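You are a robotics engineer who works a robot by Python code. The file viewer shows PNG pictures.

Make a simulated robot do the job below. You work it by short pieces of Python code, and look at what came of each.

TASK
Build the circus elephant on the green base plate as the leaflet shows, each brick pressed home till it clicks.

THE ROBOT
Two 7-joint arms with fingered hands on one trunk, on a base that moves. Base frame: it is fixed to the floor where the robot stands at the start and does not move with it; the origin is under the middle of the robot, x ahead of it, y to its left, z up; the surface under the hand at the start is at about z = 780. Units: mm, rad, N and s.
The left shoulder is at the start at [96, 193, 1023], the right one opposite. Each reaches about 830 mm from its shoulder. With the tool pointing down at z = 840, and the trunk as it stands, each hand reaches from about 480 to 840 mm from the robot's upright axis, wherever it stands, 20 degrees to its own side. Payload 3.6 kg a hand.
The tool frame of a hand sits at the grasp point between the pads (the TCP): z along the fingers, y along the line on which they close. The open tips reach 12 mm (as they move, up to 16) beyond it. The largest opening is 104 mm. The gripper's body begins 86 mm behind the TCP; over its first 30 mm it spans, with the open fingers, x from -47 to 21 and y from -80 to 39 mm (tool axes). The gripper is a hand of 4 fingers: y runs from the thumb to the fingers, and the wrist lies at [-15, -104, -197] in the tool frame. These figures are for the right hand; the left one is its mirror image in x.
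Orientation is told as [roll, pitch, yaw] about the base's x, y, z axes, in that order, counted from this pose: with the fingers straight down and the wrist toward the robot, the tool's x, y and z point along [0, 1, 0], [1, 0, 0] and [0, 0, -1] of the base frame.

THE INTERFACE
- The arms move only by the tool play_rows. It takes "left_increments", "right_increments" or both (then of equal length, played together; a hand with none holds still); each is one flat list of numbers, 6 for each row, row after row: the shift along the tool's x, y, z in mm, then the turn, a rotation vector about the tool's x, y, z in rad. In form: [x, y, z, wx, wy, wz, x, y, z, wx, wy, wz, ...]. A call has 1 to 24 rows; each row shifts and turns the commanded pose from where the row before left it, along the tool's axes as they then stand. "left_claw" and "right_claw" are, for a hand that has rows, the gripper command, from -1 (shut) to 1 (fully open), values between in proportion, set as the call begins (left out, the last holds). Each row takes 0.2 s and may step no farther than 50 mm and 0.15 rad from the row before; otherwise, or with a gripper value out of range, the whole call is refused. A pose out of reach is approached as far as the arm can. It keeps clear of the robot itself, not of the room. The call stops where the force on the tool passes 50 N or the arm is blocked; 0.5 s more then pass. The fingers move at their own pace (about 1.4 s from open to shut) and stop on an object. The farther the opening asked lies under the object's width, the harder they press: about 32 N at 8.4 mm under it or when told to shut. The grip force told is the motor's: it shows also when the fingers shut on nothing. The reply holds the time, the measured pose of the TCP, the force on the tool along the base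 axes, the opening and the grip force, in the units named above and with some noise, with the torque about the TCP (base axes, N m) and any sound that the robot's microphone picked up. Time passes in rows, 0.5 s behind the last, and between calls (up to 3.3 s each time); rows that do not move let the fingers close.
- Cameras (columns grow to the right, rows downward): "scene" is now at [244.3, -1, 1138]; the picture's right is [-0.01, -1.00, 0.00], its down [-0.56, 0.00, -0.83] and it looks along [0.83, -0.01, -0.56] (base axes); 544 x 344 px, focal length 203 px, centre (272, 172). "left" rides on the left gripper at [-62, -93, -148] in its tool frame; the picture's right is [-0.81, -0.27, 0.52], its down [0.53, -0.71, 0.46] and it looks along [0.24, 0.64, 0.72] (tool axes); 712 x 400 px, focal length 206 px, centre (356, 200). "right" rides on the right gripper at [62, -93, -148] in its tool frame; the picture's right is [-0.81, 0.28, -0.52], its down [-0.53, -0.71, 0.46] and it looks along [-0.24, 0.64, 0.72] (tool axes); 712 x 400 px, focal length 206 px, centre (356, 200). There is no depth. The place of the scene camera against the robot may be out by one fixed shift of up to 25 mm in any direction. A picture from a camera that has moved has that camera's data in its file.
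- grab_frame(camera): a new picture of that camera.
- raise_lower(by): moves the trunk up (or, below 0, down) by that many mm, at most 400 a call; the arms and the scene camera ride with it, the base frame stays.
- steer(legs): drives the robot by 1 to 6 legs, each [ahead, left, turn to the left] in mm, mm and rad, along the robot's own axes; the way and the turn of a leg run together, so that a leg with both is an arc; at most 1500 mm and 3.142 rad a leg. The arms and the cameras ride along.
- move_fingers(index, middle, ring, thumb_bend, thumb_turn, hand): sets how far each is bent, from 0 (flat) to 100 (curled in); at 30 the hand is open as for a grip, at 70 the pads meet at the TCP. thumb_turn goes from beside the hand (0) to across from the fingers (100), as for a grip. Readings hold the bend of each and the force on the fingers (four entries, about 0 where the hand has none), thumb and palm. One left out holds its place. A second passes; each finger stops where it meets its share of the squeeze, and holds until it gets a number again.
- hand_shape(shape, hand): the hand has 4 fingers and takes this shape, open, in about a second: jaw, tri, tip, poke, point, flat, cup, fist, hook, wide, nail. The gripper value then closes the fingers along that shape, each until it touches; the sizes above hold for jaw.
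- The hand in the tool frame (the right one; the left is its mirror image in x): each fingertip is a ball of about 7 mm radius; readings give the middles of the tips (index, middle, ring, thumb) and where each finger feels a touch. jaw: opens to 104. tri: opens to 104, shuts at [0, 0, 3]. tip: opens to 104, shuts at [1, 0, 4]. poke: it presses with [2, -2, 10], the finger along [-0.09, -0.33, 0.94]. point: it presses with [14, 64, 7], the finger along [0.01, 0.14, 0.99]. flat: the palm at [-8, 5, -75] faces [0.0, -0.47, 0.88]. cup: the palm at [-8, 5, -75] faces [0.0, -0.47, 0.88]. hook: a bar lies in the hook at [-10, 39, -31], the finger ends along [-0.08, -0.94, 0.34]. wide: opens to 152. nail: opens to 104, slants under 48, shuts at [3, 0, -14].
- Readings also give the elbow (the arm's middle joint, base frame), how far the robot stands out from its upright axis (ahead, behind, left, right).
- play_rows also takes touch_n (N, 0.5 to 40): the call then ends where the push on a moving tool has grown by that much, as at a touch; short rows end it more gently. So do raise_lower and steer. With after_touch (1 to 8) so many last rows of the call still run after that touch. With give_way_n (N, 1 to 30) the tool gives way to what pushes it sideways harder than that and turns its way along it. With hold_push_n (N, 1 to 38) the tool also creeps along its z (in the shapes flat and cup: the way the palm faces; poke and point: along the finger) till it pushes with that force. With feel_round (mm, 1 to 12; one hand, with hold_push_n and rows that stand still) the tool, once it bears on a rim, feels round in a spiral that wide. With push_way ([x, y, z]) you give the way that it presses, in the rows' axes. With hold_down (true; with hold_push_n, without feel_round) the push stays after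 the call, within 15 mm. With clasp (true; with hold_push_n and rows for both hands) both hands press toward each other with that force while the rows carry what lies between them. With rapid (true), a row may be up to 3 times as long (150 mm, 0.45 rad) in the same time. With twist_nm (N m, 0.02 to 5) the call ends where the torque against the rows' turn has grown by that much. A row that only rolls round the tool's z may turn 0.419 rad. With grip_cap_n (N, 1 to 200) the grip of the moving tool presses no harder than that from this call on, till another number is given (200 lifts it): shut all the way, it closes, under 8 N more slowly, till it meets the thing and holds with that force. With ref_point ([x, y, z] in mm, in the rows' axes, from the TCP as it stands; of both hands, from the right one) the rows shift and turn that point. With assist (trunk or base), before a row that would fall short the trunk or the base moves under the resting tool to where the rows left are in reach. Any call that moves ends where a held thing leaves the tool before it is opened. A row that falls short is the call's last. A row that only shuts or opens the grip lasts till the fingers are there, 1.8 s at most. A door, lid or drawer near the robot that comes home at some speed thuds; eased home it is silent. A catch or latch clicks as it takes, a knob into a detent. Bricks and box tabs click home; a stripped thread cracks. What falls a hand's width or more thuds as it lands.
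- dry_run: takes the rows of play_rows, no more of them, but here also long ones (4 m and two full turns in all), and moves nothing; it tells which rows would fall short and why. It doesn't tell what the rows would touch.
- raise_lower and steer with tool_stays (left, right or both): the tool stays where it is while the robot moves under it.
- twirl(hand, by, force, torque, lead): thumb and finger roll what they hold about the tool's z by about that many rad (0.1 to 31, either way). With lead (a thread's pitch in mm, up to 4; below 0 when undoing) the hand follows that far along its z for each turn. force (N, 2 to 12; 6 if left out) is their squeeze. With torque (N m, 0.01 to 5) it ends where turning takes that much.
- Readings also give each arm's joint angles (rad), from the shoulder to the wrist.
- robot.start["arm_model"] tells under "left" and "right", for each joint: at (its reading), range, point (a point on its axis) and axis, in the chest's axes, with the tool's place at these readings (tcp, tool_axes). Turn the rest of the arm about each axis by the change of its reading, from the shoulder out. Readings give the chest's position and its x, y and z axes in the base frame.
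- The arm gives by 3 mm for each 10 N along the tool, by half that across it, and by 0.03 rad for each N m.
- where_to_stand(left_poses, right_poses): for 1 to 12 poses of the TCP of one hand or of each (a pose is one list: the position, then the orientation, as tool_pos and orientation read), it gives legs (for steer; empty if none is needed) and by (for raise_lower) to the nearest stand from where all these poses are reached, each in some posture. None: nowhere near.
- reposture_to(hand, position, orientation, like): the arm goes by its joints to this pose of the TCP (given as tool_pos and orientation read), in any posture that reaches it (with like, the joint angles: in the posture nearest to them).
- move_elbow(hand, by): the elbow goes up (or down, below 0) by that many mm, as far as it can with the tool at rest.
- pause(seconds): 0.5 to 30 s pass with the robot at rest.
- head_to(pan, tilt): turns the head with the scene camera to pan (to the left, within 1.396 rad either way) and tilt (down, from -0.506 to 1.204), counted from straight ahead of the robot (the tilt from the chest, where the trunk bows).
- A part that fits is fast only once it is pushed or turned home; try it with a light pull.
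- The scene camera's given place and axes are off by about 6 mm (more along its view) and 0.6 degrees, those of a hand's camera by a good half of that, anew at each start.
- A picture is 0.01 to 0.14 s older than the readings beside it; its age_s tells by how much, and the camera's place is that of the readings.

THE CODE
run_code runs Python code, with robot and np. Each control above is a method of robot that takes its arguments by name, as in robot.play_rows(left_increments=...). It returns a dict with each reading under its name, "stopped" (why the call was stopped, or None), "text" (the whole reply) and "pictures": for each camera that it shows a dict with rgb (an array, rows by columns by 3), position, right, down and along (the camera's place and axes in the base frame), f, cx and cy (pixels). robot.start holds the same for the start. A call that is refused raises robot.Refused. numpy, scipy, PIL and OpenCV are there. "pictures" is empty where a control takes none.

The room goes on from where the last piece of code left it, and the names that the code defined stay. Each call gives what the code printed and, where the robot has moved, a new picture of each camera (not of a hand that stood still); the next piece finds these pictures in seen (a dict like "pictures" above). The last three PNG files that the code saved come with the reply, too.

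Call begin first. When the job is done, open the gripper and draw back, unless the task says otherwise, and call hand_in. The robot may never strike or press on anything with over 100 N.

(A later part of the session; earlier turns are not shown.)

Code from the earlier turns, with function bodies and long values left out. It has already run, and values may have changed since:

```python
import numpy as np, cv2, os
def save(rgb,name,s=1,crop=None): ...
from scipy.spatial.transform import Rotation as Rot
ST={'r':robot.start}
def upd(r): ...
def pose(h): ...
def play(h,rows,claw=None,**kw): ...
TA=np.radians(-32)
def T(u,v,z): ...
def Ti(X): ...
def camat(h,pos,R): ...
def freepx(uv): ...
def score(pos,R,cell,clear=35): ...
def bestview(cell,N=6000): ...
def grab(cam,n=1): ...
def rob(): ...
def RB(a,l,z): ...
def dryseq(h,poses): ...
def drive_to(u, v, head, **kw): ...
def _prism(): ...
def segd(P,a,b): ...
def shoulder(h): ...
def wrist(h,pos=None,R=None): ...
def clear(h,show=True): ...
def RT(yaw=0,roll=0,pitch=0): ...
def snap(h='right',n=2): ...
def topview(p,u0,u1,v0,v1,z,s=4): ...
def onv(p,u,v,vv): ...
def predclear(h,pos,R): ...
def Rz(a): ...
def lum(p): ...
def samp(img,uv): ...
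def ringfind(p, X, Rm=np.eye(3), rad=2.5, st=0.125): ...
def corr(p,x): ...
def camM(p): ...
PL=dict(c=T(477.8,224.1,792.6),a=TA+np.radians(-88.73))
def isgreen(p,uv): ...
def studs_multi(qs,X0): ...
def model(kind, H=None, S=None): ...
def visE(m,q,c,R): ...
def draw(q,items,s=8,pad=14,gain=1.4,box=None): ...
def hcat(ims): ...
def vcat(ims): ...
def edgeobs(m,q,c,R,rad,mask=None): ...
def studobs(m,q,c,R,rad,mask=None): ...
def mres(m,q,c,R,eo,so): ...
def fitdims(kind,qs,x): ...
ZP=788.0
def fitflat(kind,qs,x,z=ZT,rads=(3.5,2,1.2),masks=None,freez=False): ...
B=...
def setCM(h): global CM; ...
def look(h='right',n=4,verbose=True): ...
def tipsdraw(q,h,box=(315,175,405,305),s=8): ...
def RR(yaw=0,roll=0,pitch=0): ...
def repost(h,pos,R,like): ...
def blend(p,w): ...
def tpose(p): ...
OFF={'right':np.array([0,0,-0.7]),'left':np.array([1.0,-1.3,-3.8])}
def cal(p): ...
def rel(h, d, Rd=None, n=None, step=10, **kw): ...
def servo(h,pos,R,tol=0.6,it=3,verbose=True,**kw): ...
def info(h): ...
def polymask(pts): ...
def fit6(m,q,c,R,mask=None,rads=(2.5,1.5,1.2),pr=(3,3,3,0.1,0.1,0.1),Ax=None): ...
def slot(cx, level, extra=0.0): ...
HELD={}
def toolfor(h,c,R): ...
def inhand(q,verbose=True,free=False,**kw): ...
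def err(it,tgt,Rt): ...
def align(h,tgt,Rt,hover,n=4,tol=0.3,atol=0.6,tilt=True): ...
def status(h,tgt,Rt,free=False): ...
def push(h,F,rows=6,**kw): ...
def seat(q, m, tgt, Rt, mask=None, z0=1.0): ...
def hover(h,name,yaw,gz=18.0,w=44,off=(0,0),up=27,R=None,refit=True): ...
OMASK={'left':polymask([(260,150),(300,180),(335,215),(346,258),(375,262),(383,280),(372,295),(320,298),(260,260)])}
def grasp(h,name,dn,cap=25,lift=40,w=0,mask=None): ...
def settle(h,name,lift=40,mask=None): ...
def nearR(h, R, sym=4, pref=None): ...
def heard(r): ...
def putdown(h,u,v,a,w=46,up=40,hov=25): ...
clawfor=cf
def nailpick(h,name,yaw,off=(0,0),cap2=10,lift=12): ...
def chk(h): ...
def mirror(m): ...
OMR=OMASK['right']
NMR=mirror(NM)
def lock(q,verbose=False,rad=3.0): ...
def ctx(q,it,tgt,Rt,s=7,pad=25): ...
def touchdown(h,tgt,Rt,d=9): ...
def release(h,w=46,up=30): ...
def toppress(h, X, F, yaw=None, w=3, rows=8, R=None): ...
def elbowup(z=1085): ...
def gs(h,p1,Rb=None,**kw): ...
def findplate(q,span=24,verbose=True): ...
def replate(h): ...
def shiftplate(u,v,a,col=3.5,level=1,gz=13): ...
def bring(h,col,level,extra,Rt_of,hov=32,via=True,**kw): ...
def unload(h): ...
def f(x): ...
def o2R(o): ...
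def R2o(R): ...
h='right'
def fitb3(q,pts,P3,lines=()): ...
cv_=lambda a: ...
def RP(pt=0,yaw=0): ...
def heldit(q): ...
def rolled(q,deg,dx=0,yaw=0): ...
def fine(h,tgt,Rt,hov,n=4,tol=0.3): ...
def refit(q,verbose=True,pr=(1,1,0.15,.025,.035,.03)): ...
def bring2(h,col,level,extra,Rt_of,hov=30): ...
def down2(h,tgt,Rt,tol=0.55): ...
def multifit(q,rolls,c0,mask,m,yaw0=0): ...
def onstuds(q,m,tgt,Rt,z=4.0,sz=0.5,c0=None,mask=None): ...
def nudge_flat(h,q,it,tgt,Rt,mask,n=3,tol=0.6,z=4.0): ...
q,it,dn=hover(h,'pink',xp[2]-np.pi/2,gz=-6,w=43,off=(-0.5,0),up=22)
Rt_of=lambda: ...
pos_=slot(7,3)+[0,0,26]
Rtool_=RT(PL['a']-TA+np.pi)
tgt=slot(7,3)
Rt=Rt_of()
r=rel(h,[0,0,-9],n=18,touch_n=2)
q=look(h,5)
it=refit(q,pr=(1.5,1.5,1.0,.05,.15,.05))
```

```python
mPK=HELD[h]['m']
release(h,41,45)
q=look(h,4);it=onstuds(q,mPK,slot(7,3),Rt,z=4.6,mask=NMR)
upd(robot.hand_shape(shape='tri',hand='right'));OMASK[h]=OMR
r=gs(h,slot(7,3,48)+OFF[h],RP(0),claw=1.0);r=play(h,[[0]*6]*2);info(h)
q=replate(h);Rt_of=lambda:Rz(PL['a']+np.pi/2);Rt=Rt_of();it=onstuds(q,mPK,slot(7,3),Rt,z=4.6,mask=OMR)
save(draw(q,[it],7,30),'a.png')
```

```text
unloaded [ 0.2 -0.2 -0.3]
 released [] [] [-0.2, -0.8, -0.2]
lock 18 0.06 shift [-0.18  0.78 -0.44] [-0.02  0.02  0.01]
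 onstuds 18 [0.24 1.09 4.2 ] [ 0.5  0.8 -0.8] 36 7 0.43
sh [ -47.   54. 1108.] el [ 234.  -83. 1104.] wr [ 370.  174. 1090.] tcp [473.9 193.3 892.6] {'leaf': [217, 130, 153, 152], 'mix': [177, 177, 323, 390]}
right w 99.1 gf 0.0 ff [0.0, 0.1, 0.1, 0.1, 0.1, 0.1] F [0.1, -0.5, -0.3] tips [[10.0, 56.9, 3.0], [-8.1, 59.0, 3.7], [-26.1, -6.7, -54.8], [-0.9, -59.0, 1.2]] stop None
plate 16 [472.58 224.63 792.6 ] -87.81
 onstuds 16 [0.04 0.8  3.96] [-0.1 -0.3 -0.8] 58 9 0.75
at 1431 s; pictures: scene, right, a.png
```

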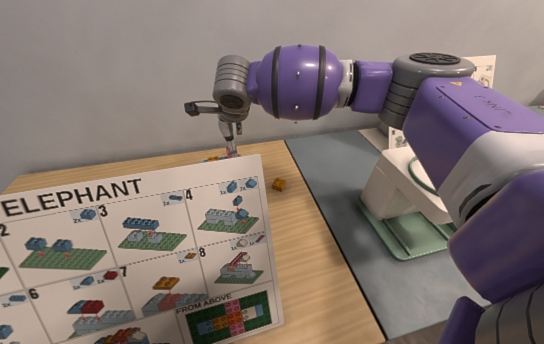

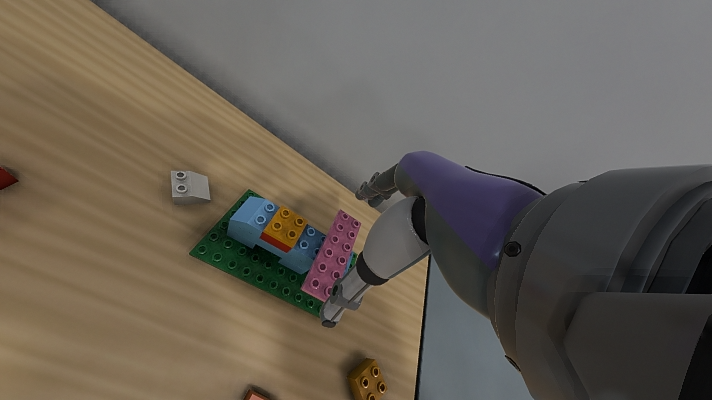

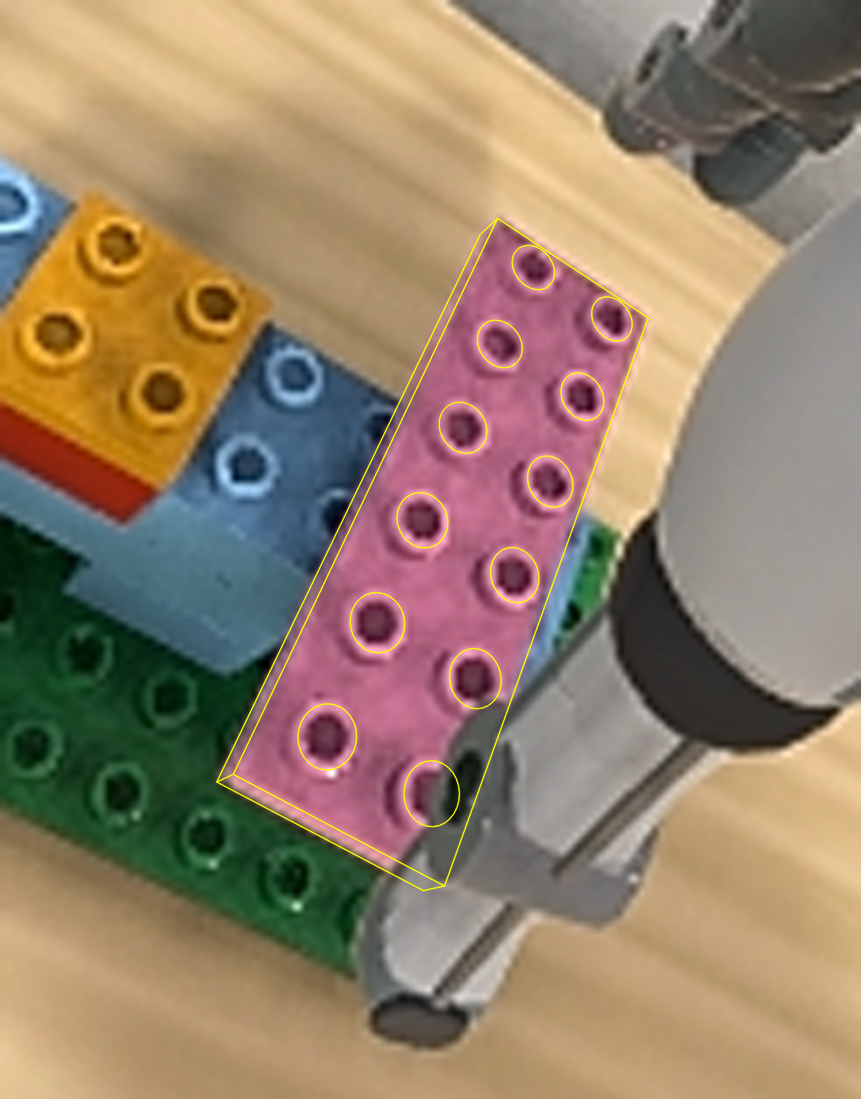

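```python
cP,RPk=it[1].copy(),it[2].copy();aP=Rot.from_matrix(RPk).as_euler('xyz')[2]
def gripP(): return np.r_[(cP+Rz(aP)@[34,0,0])[:2],ZP+57.6+4.3+3.2+3.4]
Rg_=RT(aP-TA+np.pi/2);print(Ti(gripP()),predclear(h,gripP(),Rg_))
r=gs(h,gripP()+[0,0,32]+OFF[h],Rg_,claw=clawfor(45));r=play(h,[[0]*6]*2)
q=replate(h);it=onstuds(q,mPK,slot(7,3),Rt_of(),z=4.3,mask=OMR);cP,RPk=it[1].copy(),it[2].copy();aP=Rot.from_matrix(RPk).as_euler('xyz')[2];Rg_=RT(aP-TA+np.pi/2)
q=servo(h,gripP()+[0,0,18],Rg_,tol=0.6,it=3);info(h)
save(draw(q,[it],7,30),'a.png')
```

```text
[508.59 193.49 856.5 ] {'el': array([ 258.,  -15., 1092.]), 'D': 576, 'leaf': [166, 176, 250, 231], 'mix': [190, 190]}
sh [ -47.   54. 1108.] el [ 258.  -16. 1079.] wr [ 524.   92. 1084.] tcp [507.  195.1 886.7] {'leaf': [164, 175, 259, 228], 'mix': [179, 179, 329, 273]}
plate 21 [473.   224.77 792.6 ] -87.97
 onstuds 21 [-0.09  0.98  3.89] [-0.1  0.5 -0.6] 57 11 0.41
 servo 21 [  1.8   -0.86 -12.57] 0.52
 servo 20 [ 0.36  0.78 -0.68] 0.32
 servo 20 [-0.08 -0.04  0.23] 0.26
right w 44.6 gf 0.0 ff [0.0, 0.1, 0.0, 0.0, 0.0, 0.0] F [-0.4, -0.5, 0.2] tips [[7.5, 29.2, 4.1], [-9.3, 30.4, 4.6], [-26.1, -6.7, -54.8], [-0.3, -30.9, 2.8]] stop None
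at 1440 s; pictures: scene, right, a.png
```

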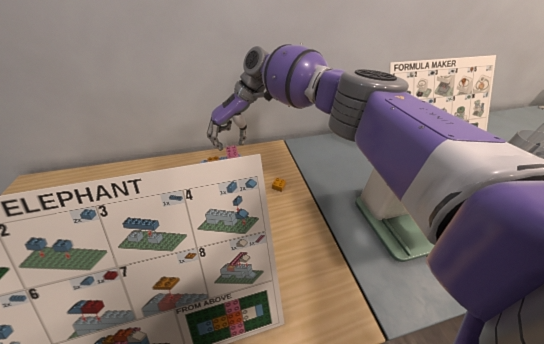

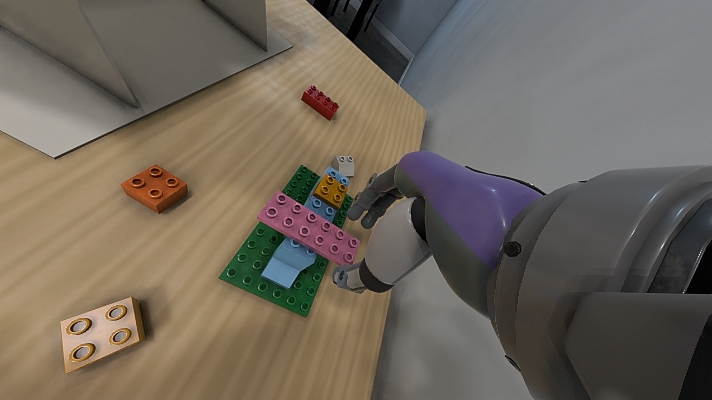

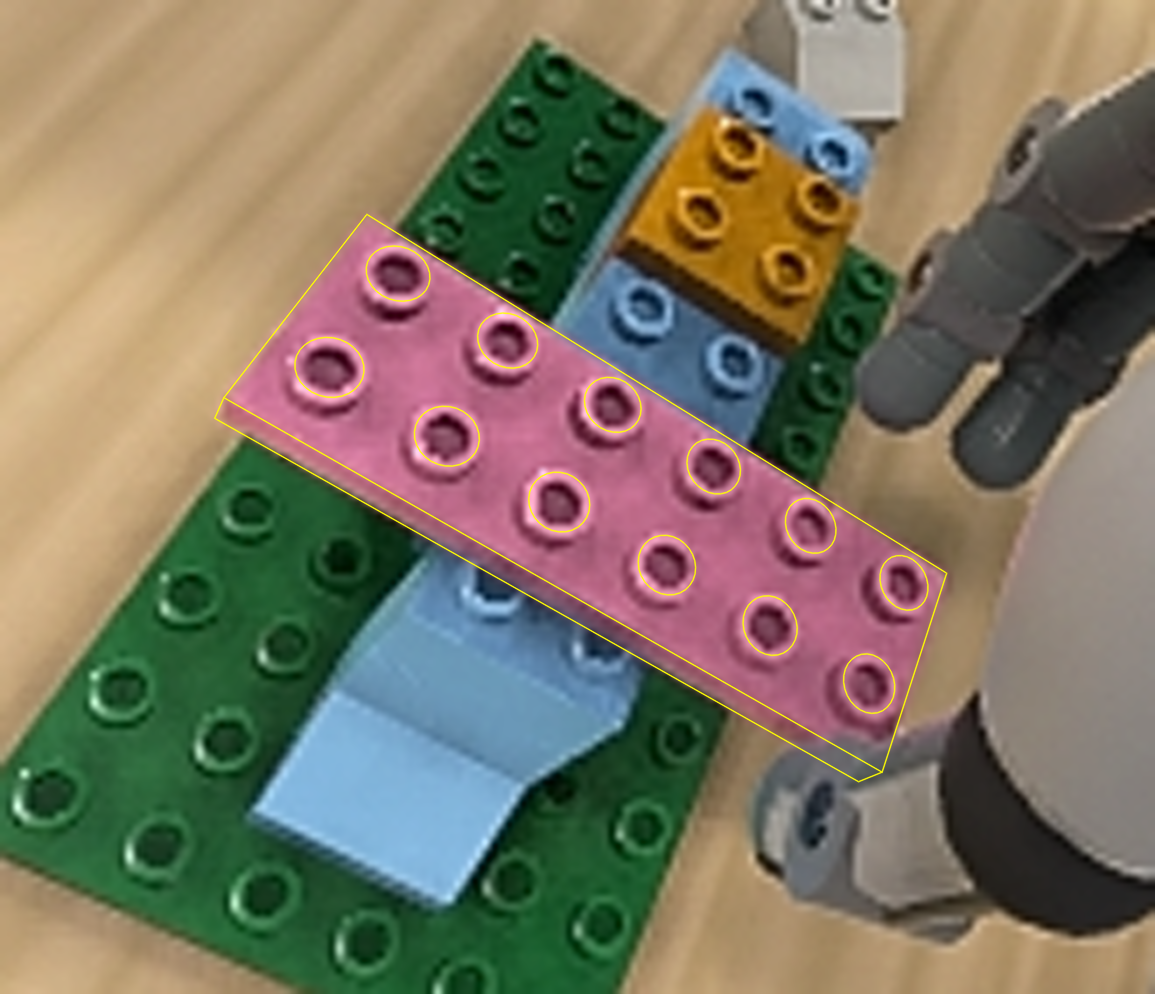

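```python
G_=gripP()+Rz(aP)@[-1,0,-0.2]
r=rel(h,G_-tpose(q)[0],step=3,touch_n=2);assert not r['stopped']
q=servo(h,G_,Rg_,tol=0.6,it=2)
r=play(h,[[0]*6]*7,claw=-1,grip_cap_n=11);info(h)
q=look(h,5);tp,tR=tpose(q);print(Ti(tp));c_,R_,inf=fit6(mPK,q,cP,RPk,OMR,rads=(3,2,1.3,1.2),pr=(2,2,1,.05,.05,.05),Ax=Rz(PL['a']));it=(mPK,c_,R_);print(err(it,slot(7,3),Rt_of()),inf['ne'],inf['ns'],inf['rms'])
HELD[h]=dict(m=mPK,c=tR.T@(c_-tp),R=tR.T@R_,name='pink',mask=OMR);KEEP=dict(HELD[h]);print(HELD[h]['c'])
save(draw(q,[it],7,30),'a.png')
```

```text
servo 20 [ 0.71 -0.12  0.67] 0.28
 servo 20 [-0.26  0.09 -0.49] 0.28
right w 25.8 gf 11.7 ff [5.5, 4.7, 0.0, 0.0, 10.3, 0.1] F [0.1, 0.1, -0.9] tips [[8.3, 18.6, 4.3], [-8.6, 19.9, 3.9], [-24.9, -5.0, -65.2], [0.3, -22.4, 2.3]] stop None
   > right_touch: [[9.2, 15.1, 4.1], [-7.7, 15.4, 3.6], -, [-0.4, -17.4, 3.0]]
lock 20 0.03 shift [-0.78  0.02  0.03] [-0.03  0.03 -0.02]
[508.36 193.54 856.87]
(array([1.79, 1.01, 3.5 ]), array([ 0.19, -0.04, -0.07])) 66 12 0.6691692438794649
[33.22 -1.58  7.68]
at 1446 s; pictures: scene, right, a.png
```

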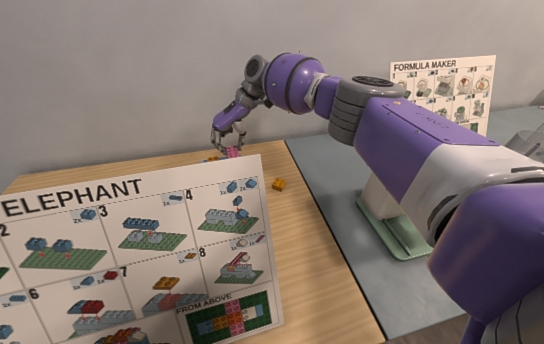

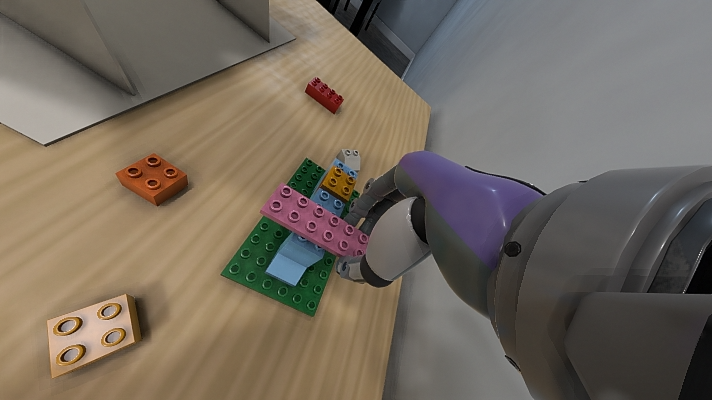

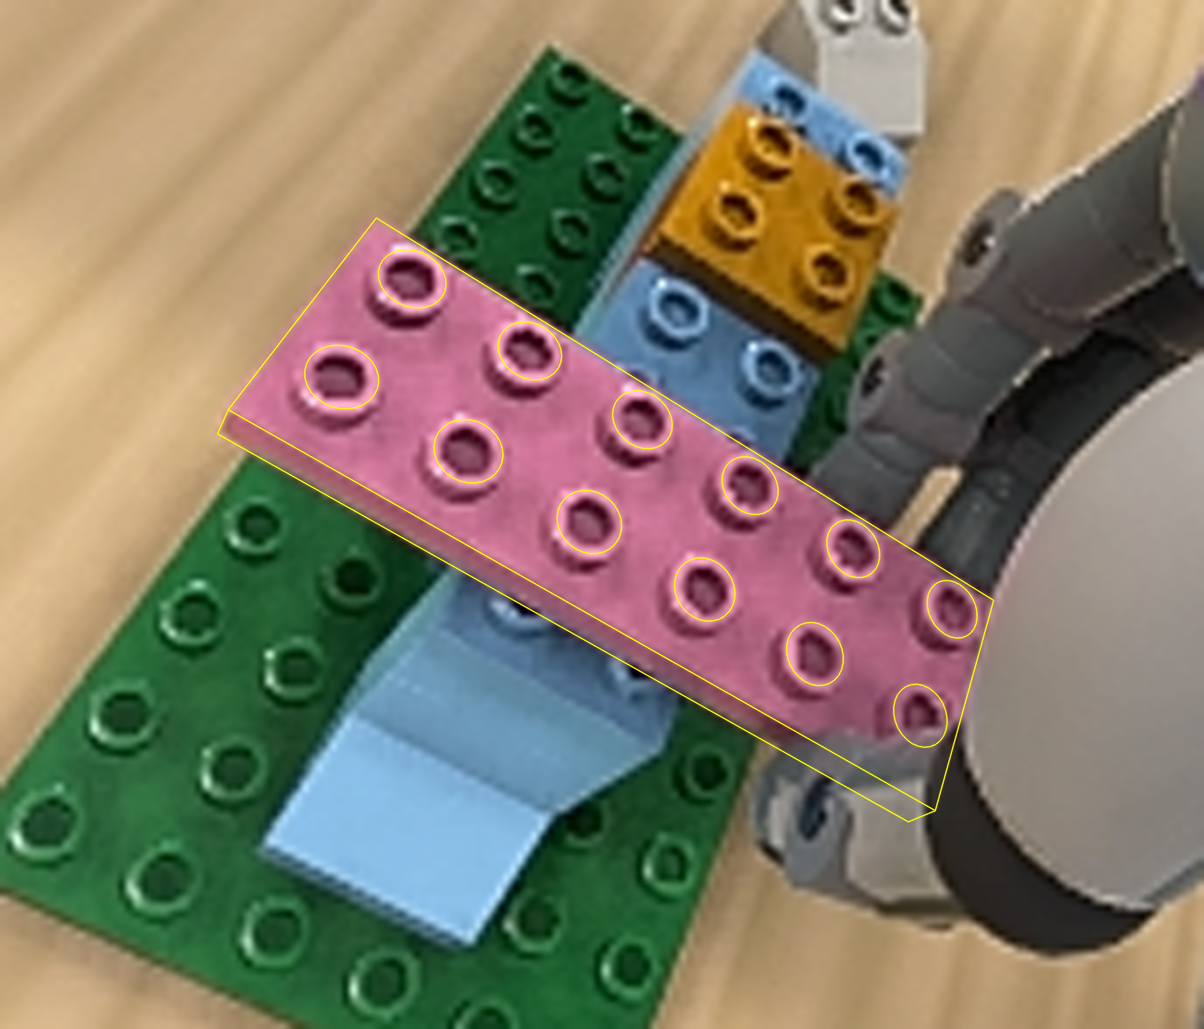

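```python
r=rel(h,[0,0,4.5],n=4);chk(h)
q=look(h,4);it=refit(q,pr=(1,1,1,.04,.06,.04));KEEP=dict(HELD[h]);print(err(it,slot(7,3),Rt_of()))
Rt=Rt_of();tgt=slot(5.5+1.8/16,3)
q,it=fine(h,tgt,Rt,8,n=2,tol=0.5);chk(h)
q=replate(h);Rt=Rt_of();tgt=slot(5.5,3);it=refit(q,pr=(1,1,1,.04,.06,.04));KEEP=dict(HELD[h]);print(err(it,tgt,Rt))
save(ctx(q,it,tgt,Rt,7,25),'a.png')
```

```text
grip 25.9 [5.6, 4.8, 0.0, 0.1, 10.3, 0.0] []
lock 20 0.04 shift [-0.    1.26  0.32] [ 0.01 -0.01 -0.11]
 refit [-0.03  0.08  0.65] [-0.2 -1.2  0.1] 66 12 0.56
(array([0.73, 1.38, 7.24]), array([ 1.45,  0.18, -0.25]))
 fine 20 [22.9   1.37  7.09] [ 1.4  0.2 -0.2]
 fine 21 [ 0.88 -0.26  8.55] [ 0.1  0.5 -0.2]
 fine 21 [0.36 0.04 8.52] [-0.1 -0.1  0.3]
 grip 24.4 [6.1, 4.4, 0.0, 0.0, 10.6, 0.0] []
plate 21 [472.46 224.14 792.6 ] -87.95
 refit [-0.3  -0.08  0.88] [ 0.6 -0.8  0. ] 73 12 0.54
(array([2.36, 0.26, 7.53]), array([ 0.72, -0.77,  0.28]))
at 1451 s; pictures: scene, right, a.png
```

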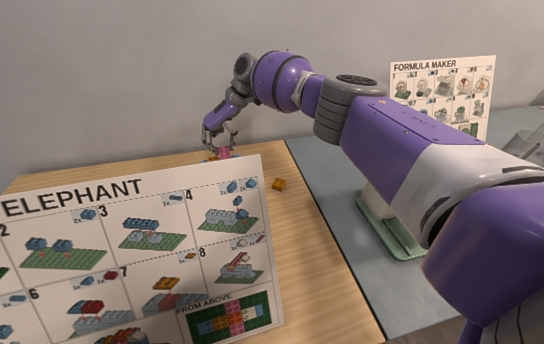

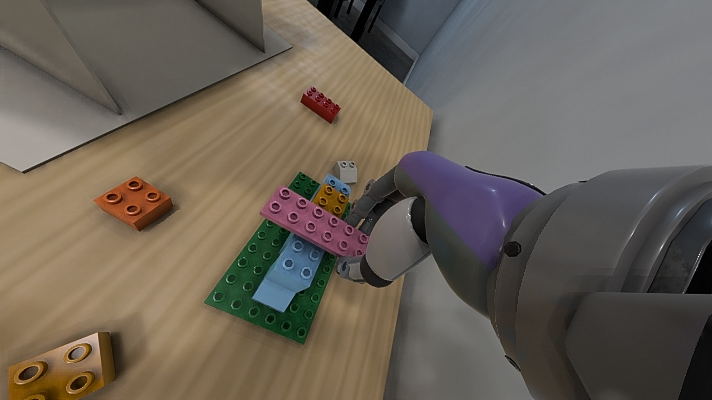

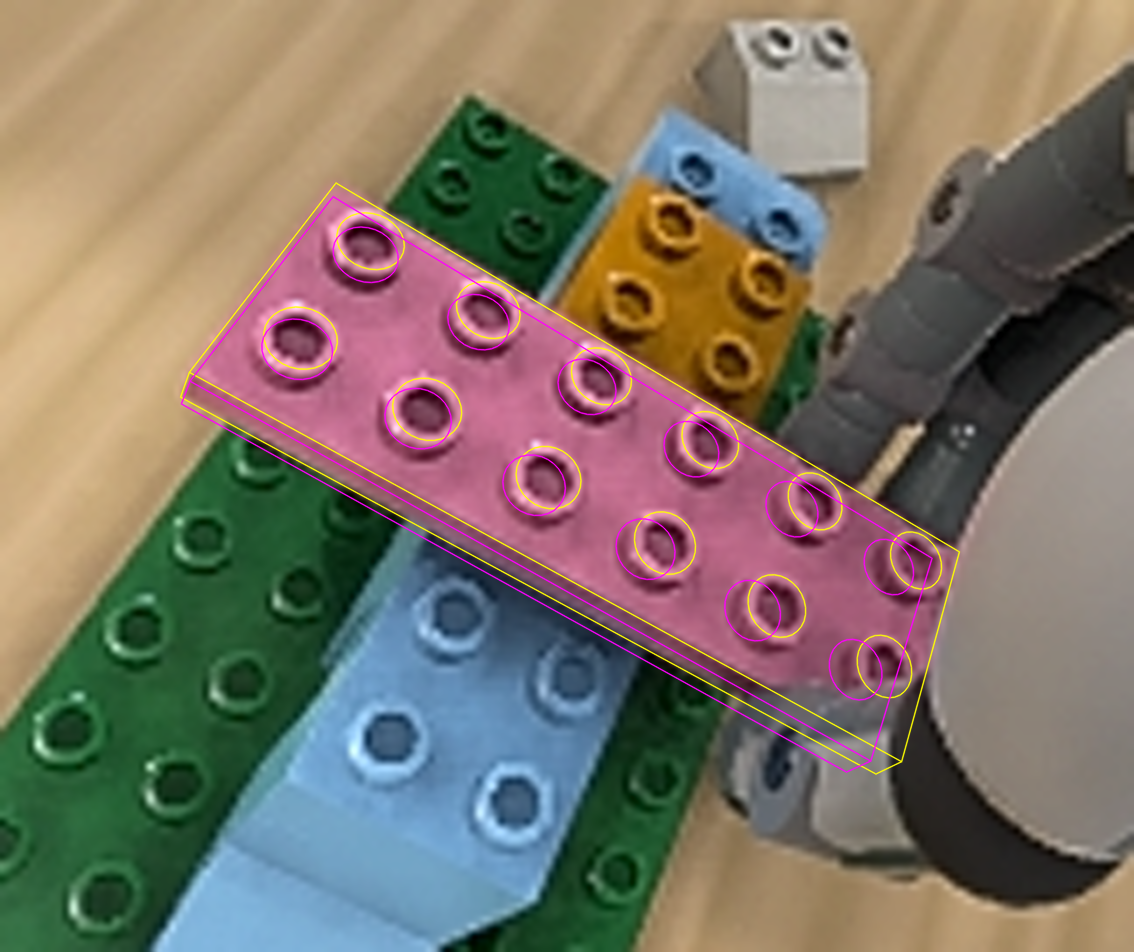

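```python
e_,ea_=err(it,tgt,Rt)
r=rel(h,[0,0,-2.3],n=3)
for i in range(3):
    q=look(h,4,False);it=refit(q,False,pr=(1,1,1,.04,.06,.04));KEEP=dict(HELD[h]);e_,ea_=err(it,tgt,Rt);print(e_.round(2),ea_.round(1),ST['r'][h+'_wrist_force'])
    if abs(e_[0]-0.2)<0.45 and abs(e_[1])<0.45: break
    r=rel(h,Rz(PL['a'])@[-(e_[0]-0.2)*0.85,-e_[1]*0.85,(5.0-e_[2])*0.7],n=3)
r=rel(h,[0,0,-2.5],n=6,touch_n=1.5);print(r['stopped'] is not None,heard(r))
q=replate(h);Rt=Rt_of();tgt=slot(5.5,3);it=refit(q,pr=(1,1,1,.04,.06,.04));KEEP=dict(HELD[h]);print(err(it,tgt,Rt));info(h)
save(ctx(q,it,tgt+[0,0,3],Rt,7,25),'a.png')
```

```text
[2.51 0.34 4.27] [ 0.8 -0.7  0.2] [-1.0, -0.7, 0.1]
[ 0.21 -0.1   4.21] [ 0.8 -0.7  0.2] [-0.8, 0.3, -0.4]
False []
plate 21 [473.25 224.2  792.6 ] -87.86
 refit [-0.16 -0.78 -1.24] [-0.3  2.  -1.2] 67 12 0.59
(array([1.4 , 1.  , 3.38]), array([-1.09, -0.31,  1.33]))
right w 24.6 gf 10.6 ff [6.7, 4.5, 0.1, 0.0, 11.1, 0.1] F [-0.2, -0.3, -0.3] tips [[8.1, 19.8, 4.7], [-8.5, 18.4, 3.2], [-24.1, -3.8, -66.4], [-0.7, -23.2, 3.3]] stop None
   > right_touch: [[8.1, 14.7, 3.9], [-8.9, 13.7, 3.6], -, [-0.8, -16.1, 2.8]]
at 1456 s; pictures: scene, right, a.png
```

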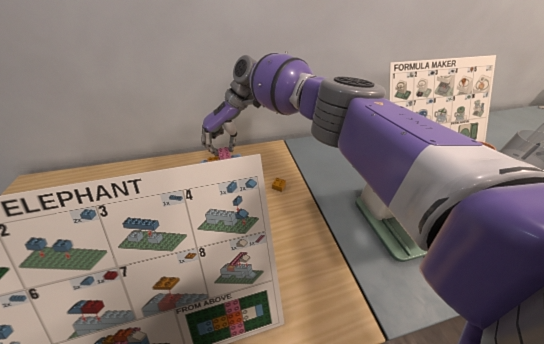

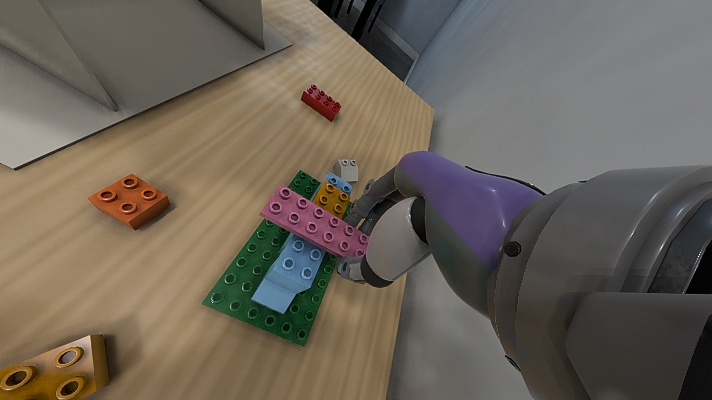

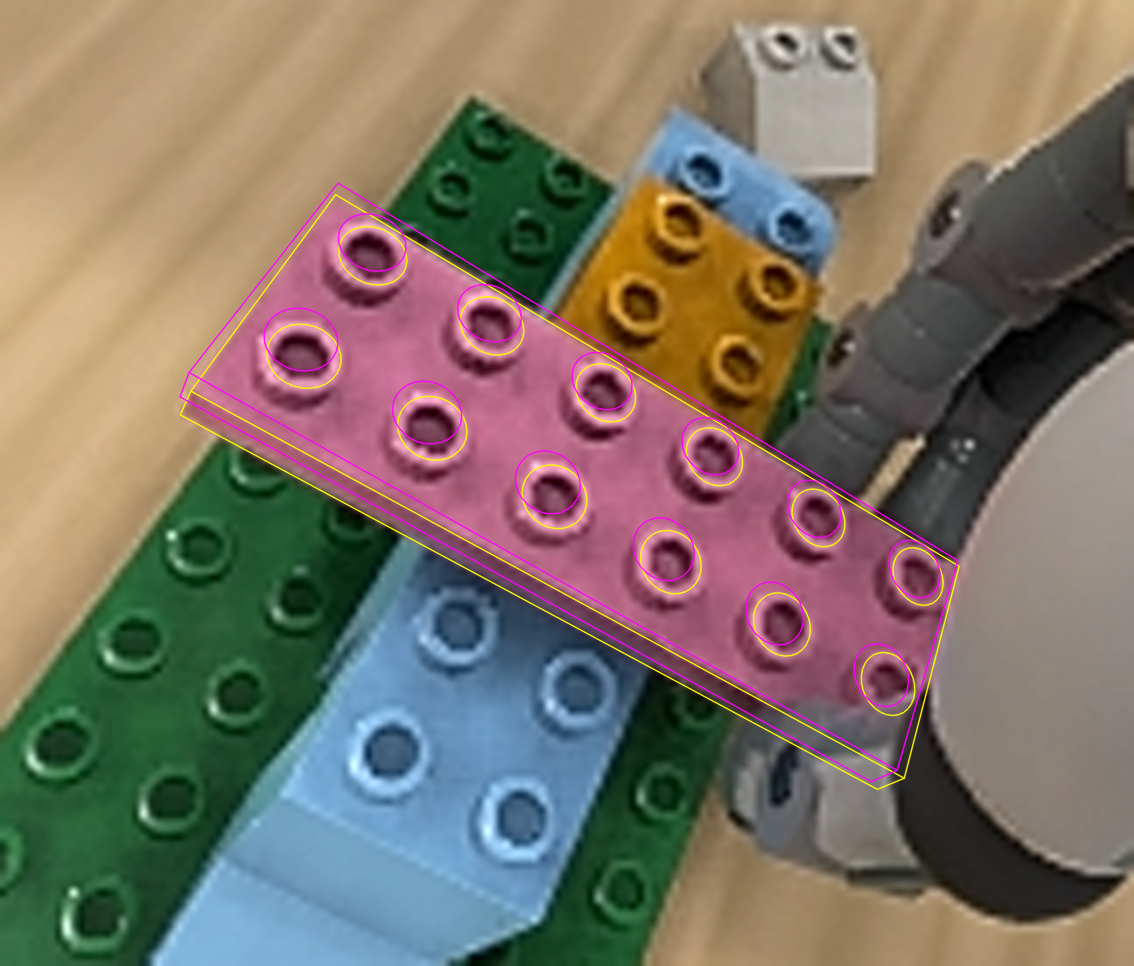

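```python
for i in range(4):
    e_,ea_=err(it,tgt,Rt)
    if np.abs(e_[:2]).max()<0.45 and abs(ea_[2])<0.6: break
    tp,tR=tpose(q);Rd=Rz(-np.radians(ea_[2])*0.85);cn=it[1]+Rz(PL['a'])@[-e_[0]*0.85,-e_[1]*0.85,0.6 if i==0 else 0]
    r=rel(h,cn-Rd@(it[1]-tp)-tp,Rd,n=3)
    q=replate(h);Rt=Rt_of();tgt=slot(5.5,3);it=refit(q,False,pr=(1,1,1,.04,.06,.04));KEEP=dict(HELD[h]);e_,ea_=err(it,tgt,Rt);print(e_.round(2),ea_.round(1),ST['r'][h+'_wrist_force'],ST['r'][h+'_finger forces'])
save(ctx(q,it,tgt+[0,0,3],Rt,7,25),'a.png')
```

```text
plate 21 [473.23 223.78 792.6 ] -87.86
[-0.44 -1.63  4.24] [ 0.  -0.5 -0.8] [-0.3, -0.2, 0.1] [6.6, 4.3, 0.0, 0.1, 11.1, 0.0]
plate 21 [473.5  225.28 792.6 ] -87.97
[-0.51  0.05  3.19] [-0.1 -0.5 -0.8] [-0.2, 0.0, -0.8] [6.8, 4.1, 0.0, 0.0, 10.8, 0.0]
plate 21 [473.15 224.35 792.6 ] -87.94
[-0.44  0.14  3.04] [ 0.  -0.5  0.2] [-0.7, 0.6, 0.2] [6.9, 4.2, 0.1, 0.1, 11.0, 0.0]
at 1460 s; pictures: scene, a.png
```

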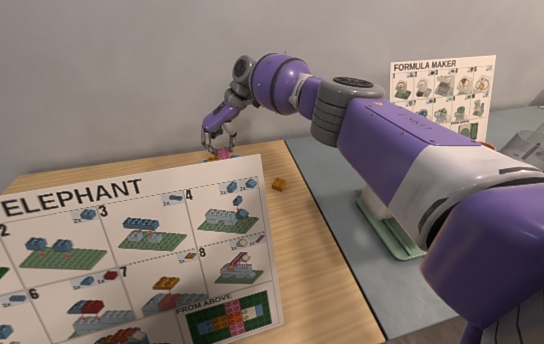

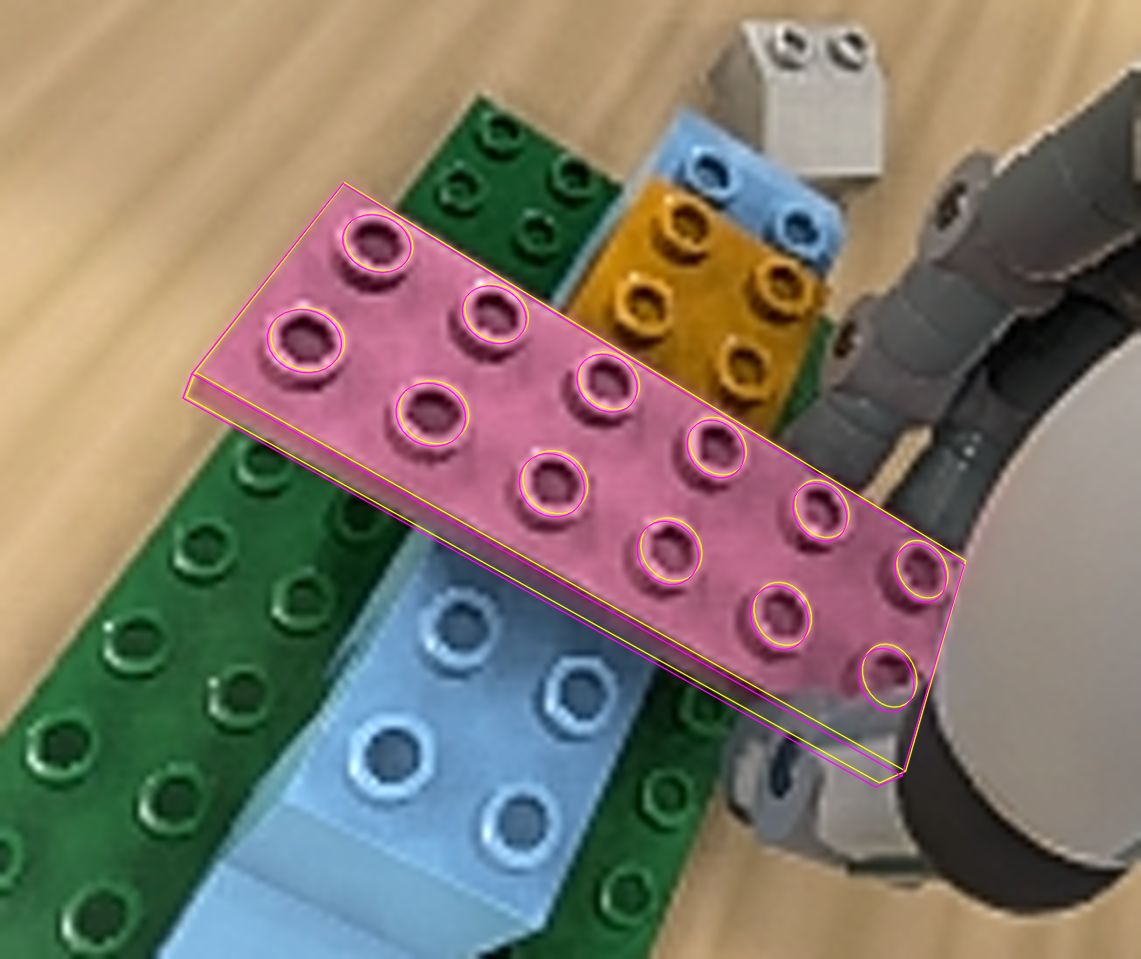

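```python
r=play(h,[[0]*6]*5,claw=clawfor(42));print(heard(r));r=rel(h,[0,0,28],step=5);HELD.pop(h)
q=replate(h);Rt=Rt_of();tgt=slot(5.5,3);it=onstuds(q,mPK,tgt,Rt,z=3.2,sz=1,mask=OMR);a_=ctx(q,it,tgt+[0,0,3],Rt,6,20)
r=gs(h,slot(5.5,3,48)+OFF[h],RP(0),claw=clawfor(3));r=play(h,[[0]*6]*2)
q=replate(h);Rt=Rt_of();tgt=slot(5.5,3);it=onstuds(q,mPK,tgt,Rt,z=3.2,sz=1,mask=OMR)
save(hcat([a_,ctx(q,it,tgt+[0,0,3],Rt,6,20)]),'a.png')
```

```text
[]
plate 22 [472.87 225.11 792.6 ] -87.9
 onstuds 22 [-0.32  0.03  3.  ] [-0.1  0.9  0. ] 61 11 0.36
sh [ -46.   55. 1106.] el [ 244.  -59. 1112.] wr [ 369.  198. 1089.] tcp [473.  216.6 892.5] {'leaf': [202, 123, 152, 152], 'mix': [189, 189, 345, 412]}
plate 19 [473.54 224.04 792.6 ] -87.95
 onstuds 18 [0.28 0.23 3.33] [ 0.5 -1.3  0.2] 48 8 0.62
at 1470 s; pictures: scene, right, a.png
```

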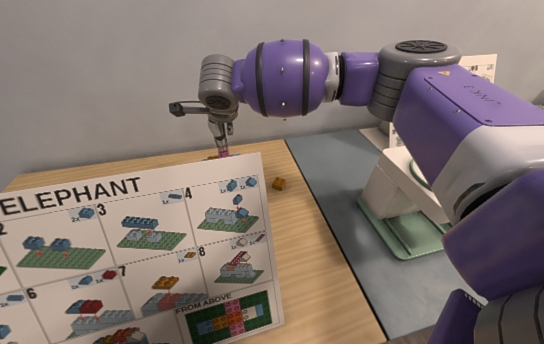

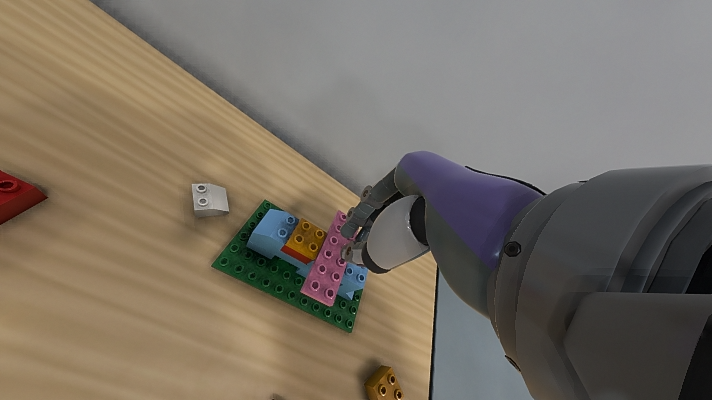

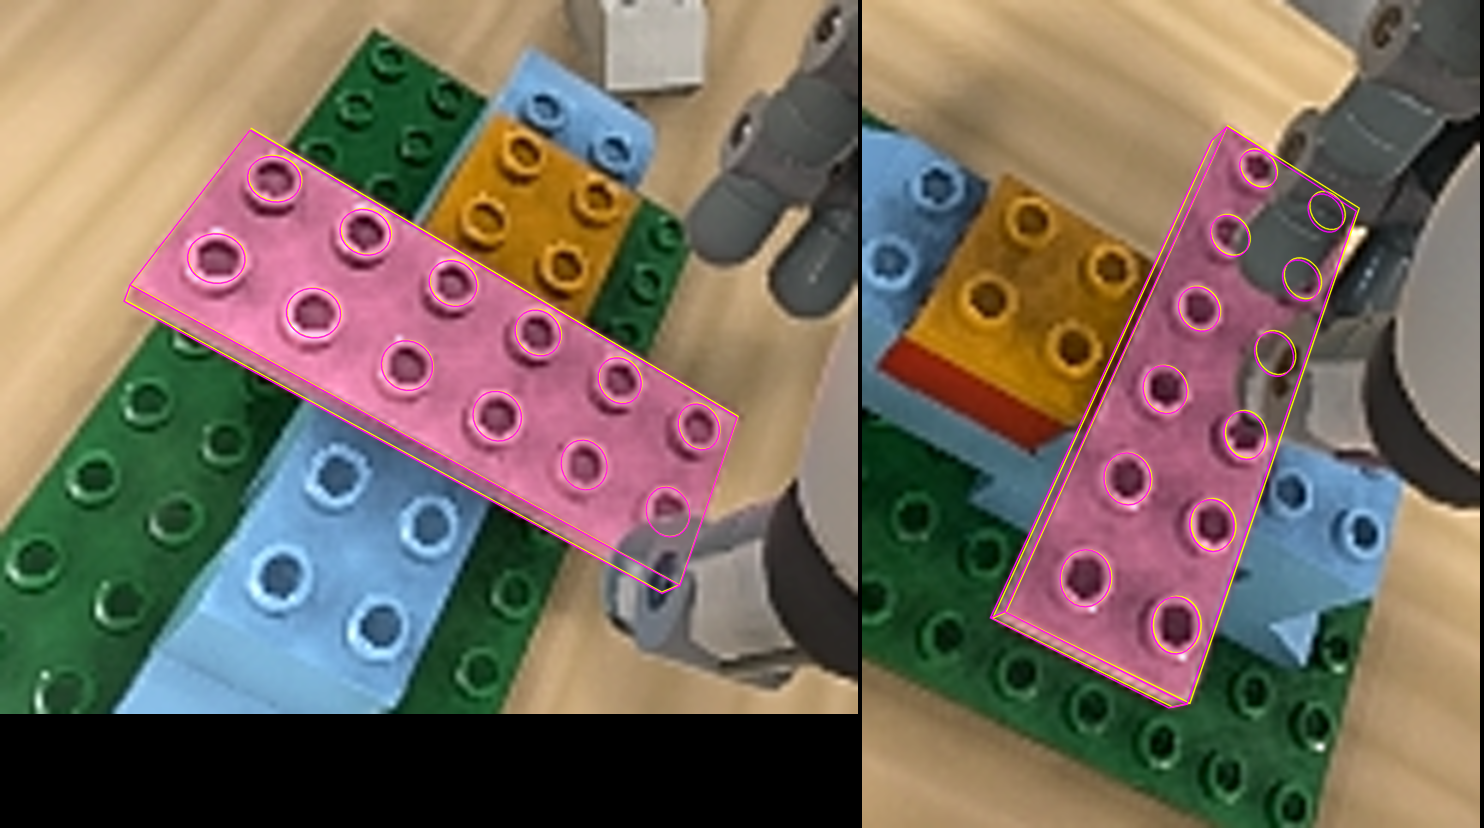

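```python
toppress(h,slot(5.5,3,11+3)+Rz(PL['a'])@[0.5,-2,0],20)
r=play(h,[[0]*6]*4,claw=clawfor(40));r=rel(h,[0,0,12],step=6)
q=replate(h);it=seat(q,mPK,slot(5.5,3),Rt_of(),mask=OMR)
save(ctx(q,it,slot(5.5,3),Rt_of(),7,22),'a.png')
```

```text
press 11.1 -> 6.0 [0.5, -2.0, 18.4] [16.4, 0.4, 0.0, 0.0, 4.5, 0.1] ['heard: click'] None
  up []
plate 18 [473.85 224.2  792.6 ] -88.02
 seat 18 [ 0.05  0.03 -0.23] [ 0.4 -0.4  0.6] 47 8 0.75 sd z 0.26
at 1484 s; pictures: scene, right, a.png
```

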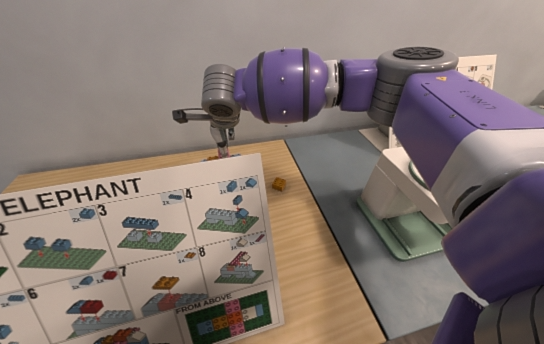

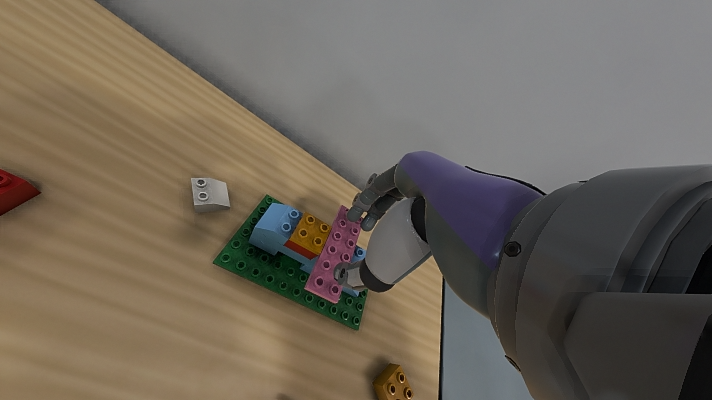

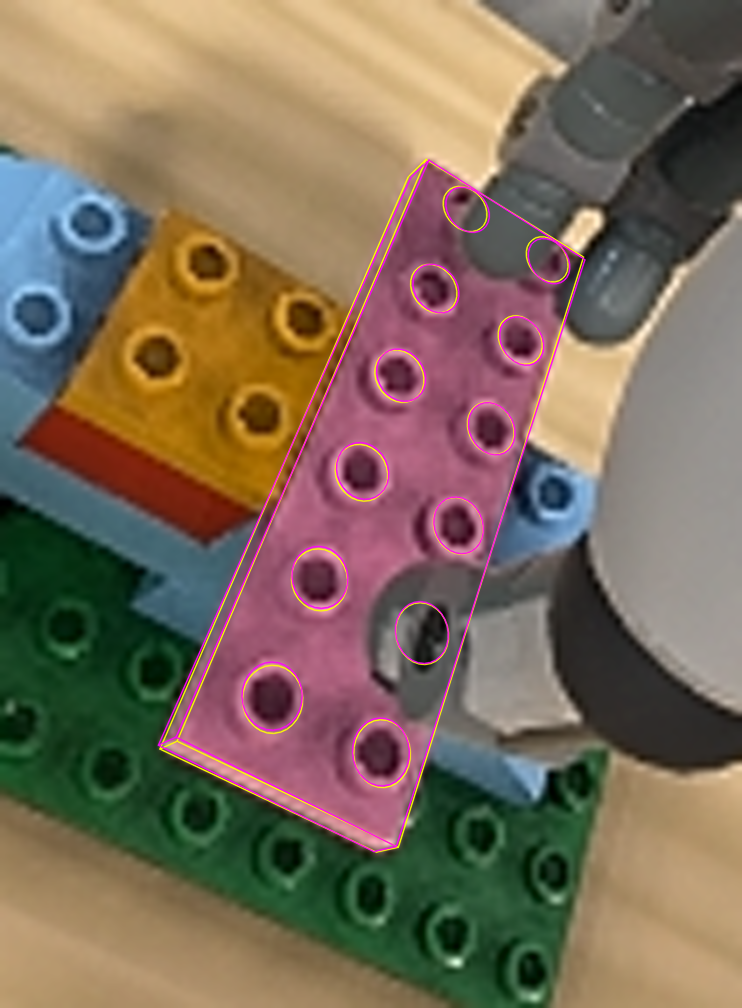

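```python
x4,it=fitflat('slope',[q],B['white'][1],masks=[OMASK[h]],rads=(4,3,2,1.2));print(x4,np.degrees(x4[2]));B['white']=('slope',x4[:3]);xw=x4[:3]
Rw_=RT(xw[2]+np.pi/2)
for z_ in(795,830,895): print(z_,predclear(h,T(xw[0],xw[1],z_),Rw_))
r=gs(h,T(xw[0],xw[1],895)+OFF[h],Rw_,claw=clawfor(46))
q,it,dn=hover(h,'white',xw[2]+np.pi/2,gz=13.3,w=46,off=(-1.8,0),up=25)
save(draw(q,[it],7,30),'b.png');info(h)
```

```text
[479.54 356.66  -0.78 781.7 ] -44.565550605812504
795 {'el': array([ 263.,   41., 1075.]), 'D': 524, 'leaf': [117, 96, 201, 162], 'mix': [213, 213]}
830 {'el': array([ 263.,   34., 1086.]), 'D': 518, 'leaf': [126, 102, 195, 149], 'mix': [216, 216]}
895 {'el': array([ 263.,   27., 1104.]), 'D': 512, 'leaf': [137, 115, 199, 144], 'mix': [224, 224]}
sh [ -47.   54. 1109.] el [ 266.   27. 1102.] wr [ 420.  274. 1094.] tcp [480.8 357.9 895.7] {'leaf': [136, 116, 201, 146], 'mix': [222, 222, 436, 469]}
sh [ -46.   54. 1102.] el [ 265.   28. 1071.] wr [ 417.  273. 1023.] tcp [477.8 358.4 826.1] {'leaf': [127, 103, 195, 149], 'mix': [200, 200, 412, 455]}
 hover 10 [480.1 356. ] -45.1 [ 0.2 -0.5 -6.9] 0.7
 hover 8 [479.9 355.9] -45.4 [-0.2 -0.3  0.6] 0.5
right w 45.6 gf 0.0 ff [0.0, 0.1, 0.0, 0.0, 0.1, 0.1] F [-0.4, 0.1, -0.3] tips [[9.0, 30.3, 4.0], [-8.9, 30.0, 4.2], [-25.5, -6.4, -54.9], [-0.2, -31.4, 3.9]] stop None
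at 1490 s; pictures: scene, right, b.png
```

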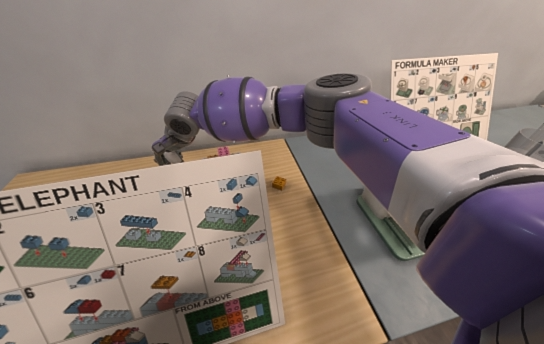

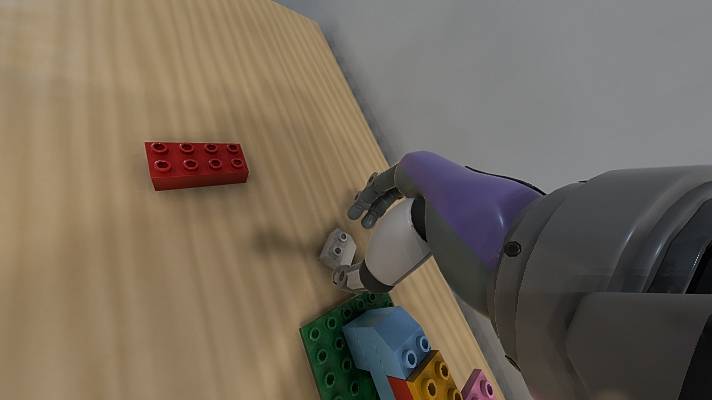

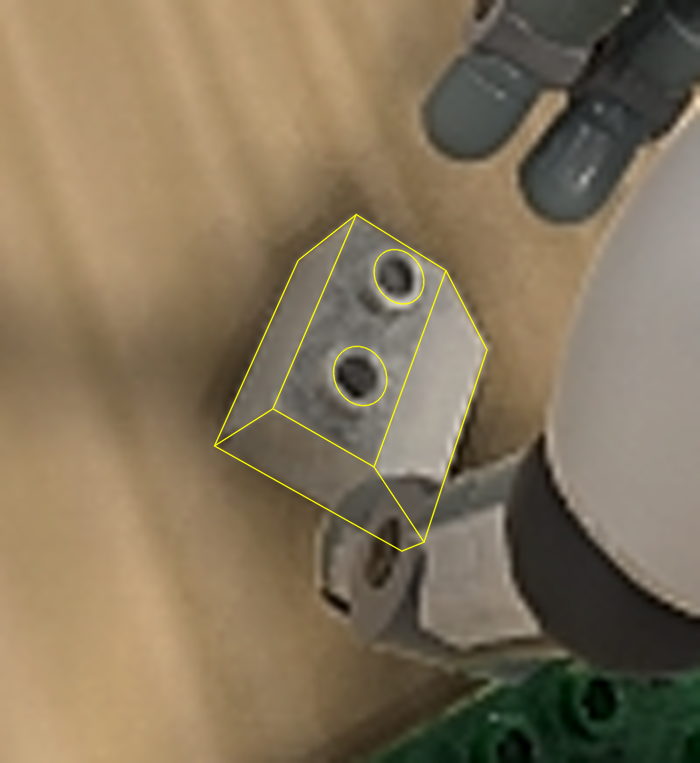

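```python
q=grasp(h,'white',dn,cap=24,lift=30,mask=OMASK[h]);info(h);KEEP=dict(HELD[h])
it=heldit(q);save(draw(q,[it],10,14),'c.png')
```

```text
right w 24.1 gf 24.3 ff [11.7, 11.1, 0.0, 0.1, 22.8, 0.0] F [0.4, 0.2, 0.5] tips [[8.8, 18.9, 4.7], [-7.9, 19.4, 3.8], [-25.1, -7.1, -63.7], [0.2, -20.2, 3.4]] stop None
   > right_touch: [[8.6, 14.7, 4.0], [-8.9, 15.1, 4.0], -, [0.1, -17.0, 3.0]]
 expect [-2.19 -0.06 13.62]
 inhand [-2.22 -1.59 13.65] rpy [-0.6 -1.  41.4] 41 2 0.66 [0.18 0.32 0.15] [0.7 0.5 0.5]
 inhand [-2.78 -0.18 15.58] rpy [ 0.1 -0.4 41.6] 39 2 0.54 [0.48 1.03 1.23] [0.9 0.5 0.5]
 inhand [-2.08 -1.76 13.64] rpy [-0.7 -0.4 41.1] 41 2 0.66 [0.18 0.32 0.15] [0.7 0.6 0.5]
23.9 [11.3, 11.3, 0.0, 0.0, 22.6, 0.1]
right w 23.9 gf 24.1 ff [11.3, 11.3, 0.0, 0.0, 22.6, 0.1] F [-0.3, -0.2, -0.9] tips [[8.8, 18.9, 4.7], [-7.9, 19.4, 3.8], [-25.0, -3.9, -66.7], [0.2, -20.2, 3.4]] stop None
   > right_touch: [[8.9, 15.3, 3.8], [-8.2, 15.1, 3.8], -, [-0.8, -17.6, 2.3]]
at 1496 s; pictures: scene, right, a.png, c.png
```

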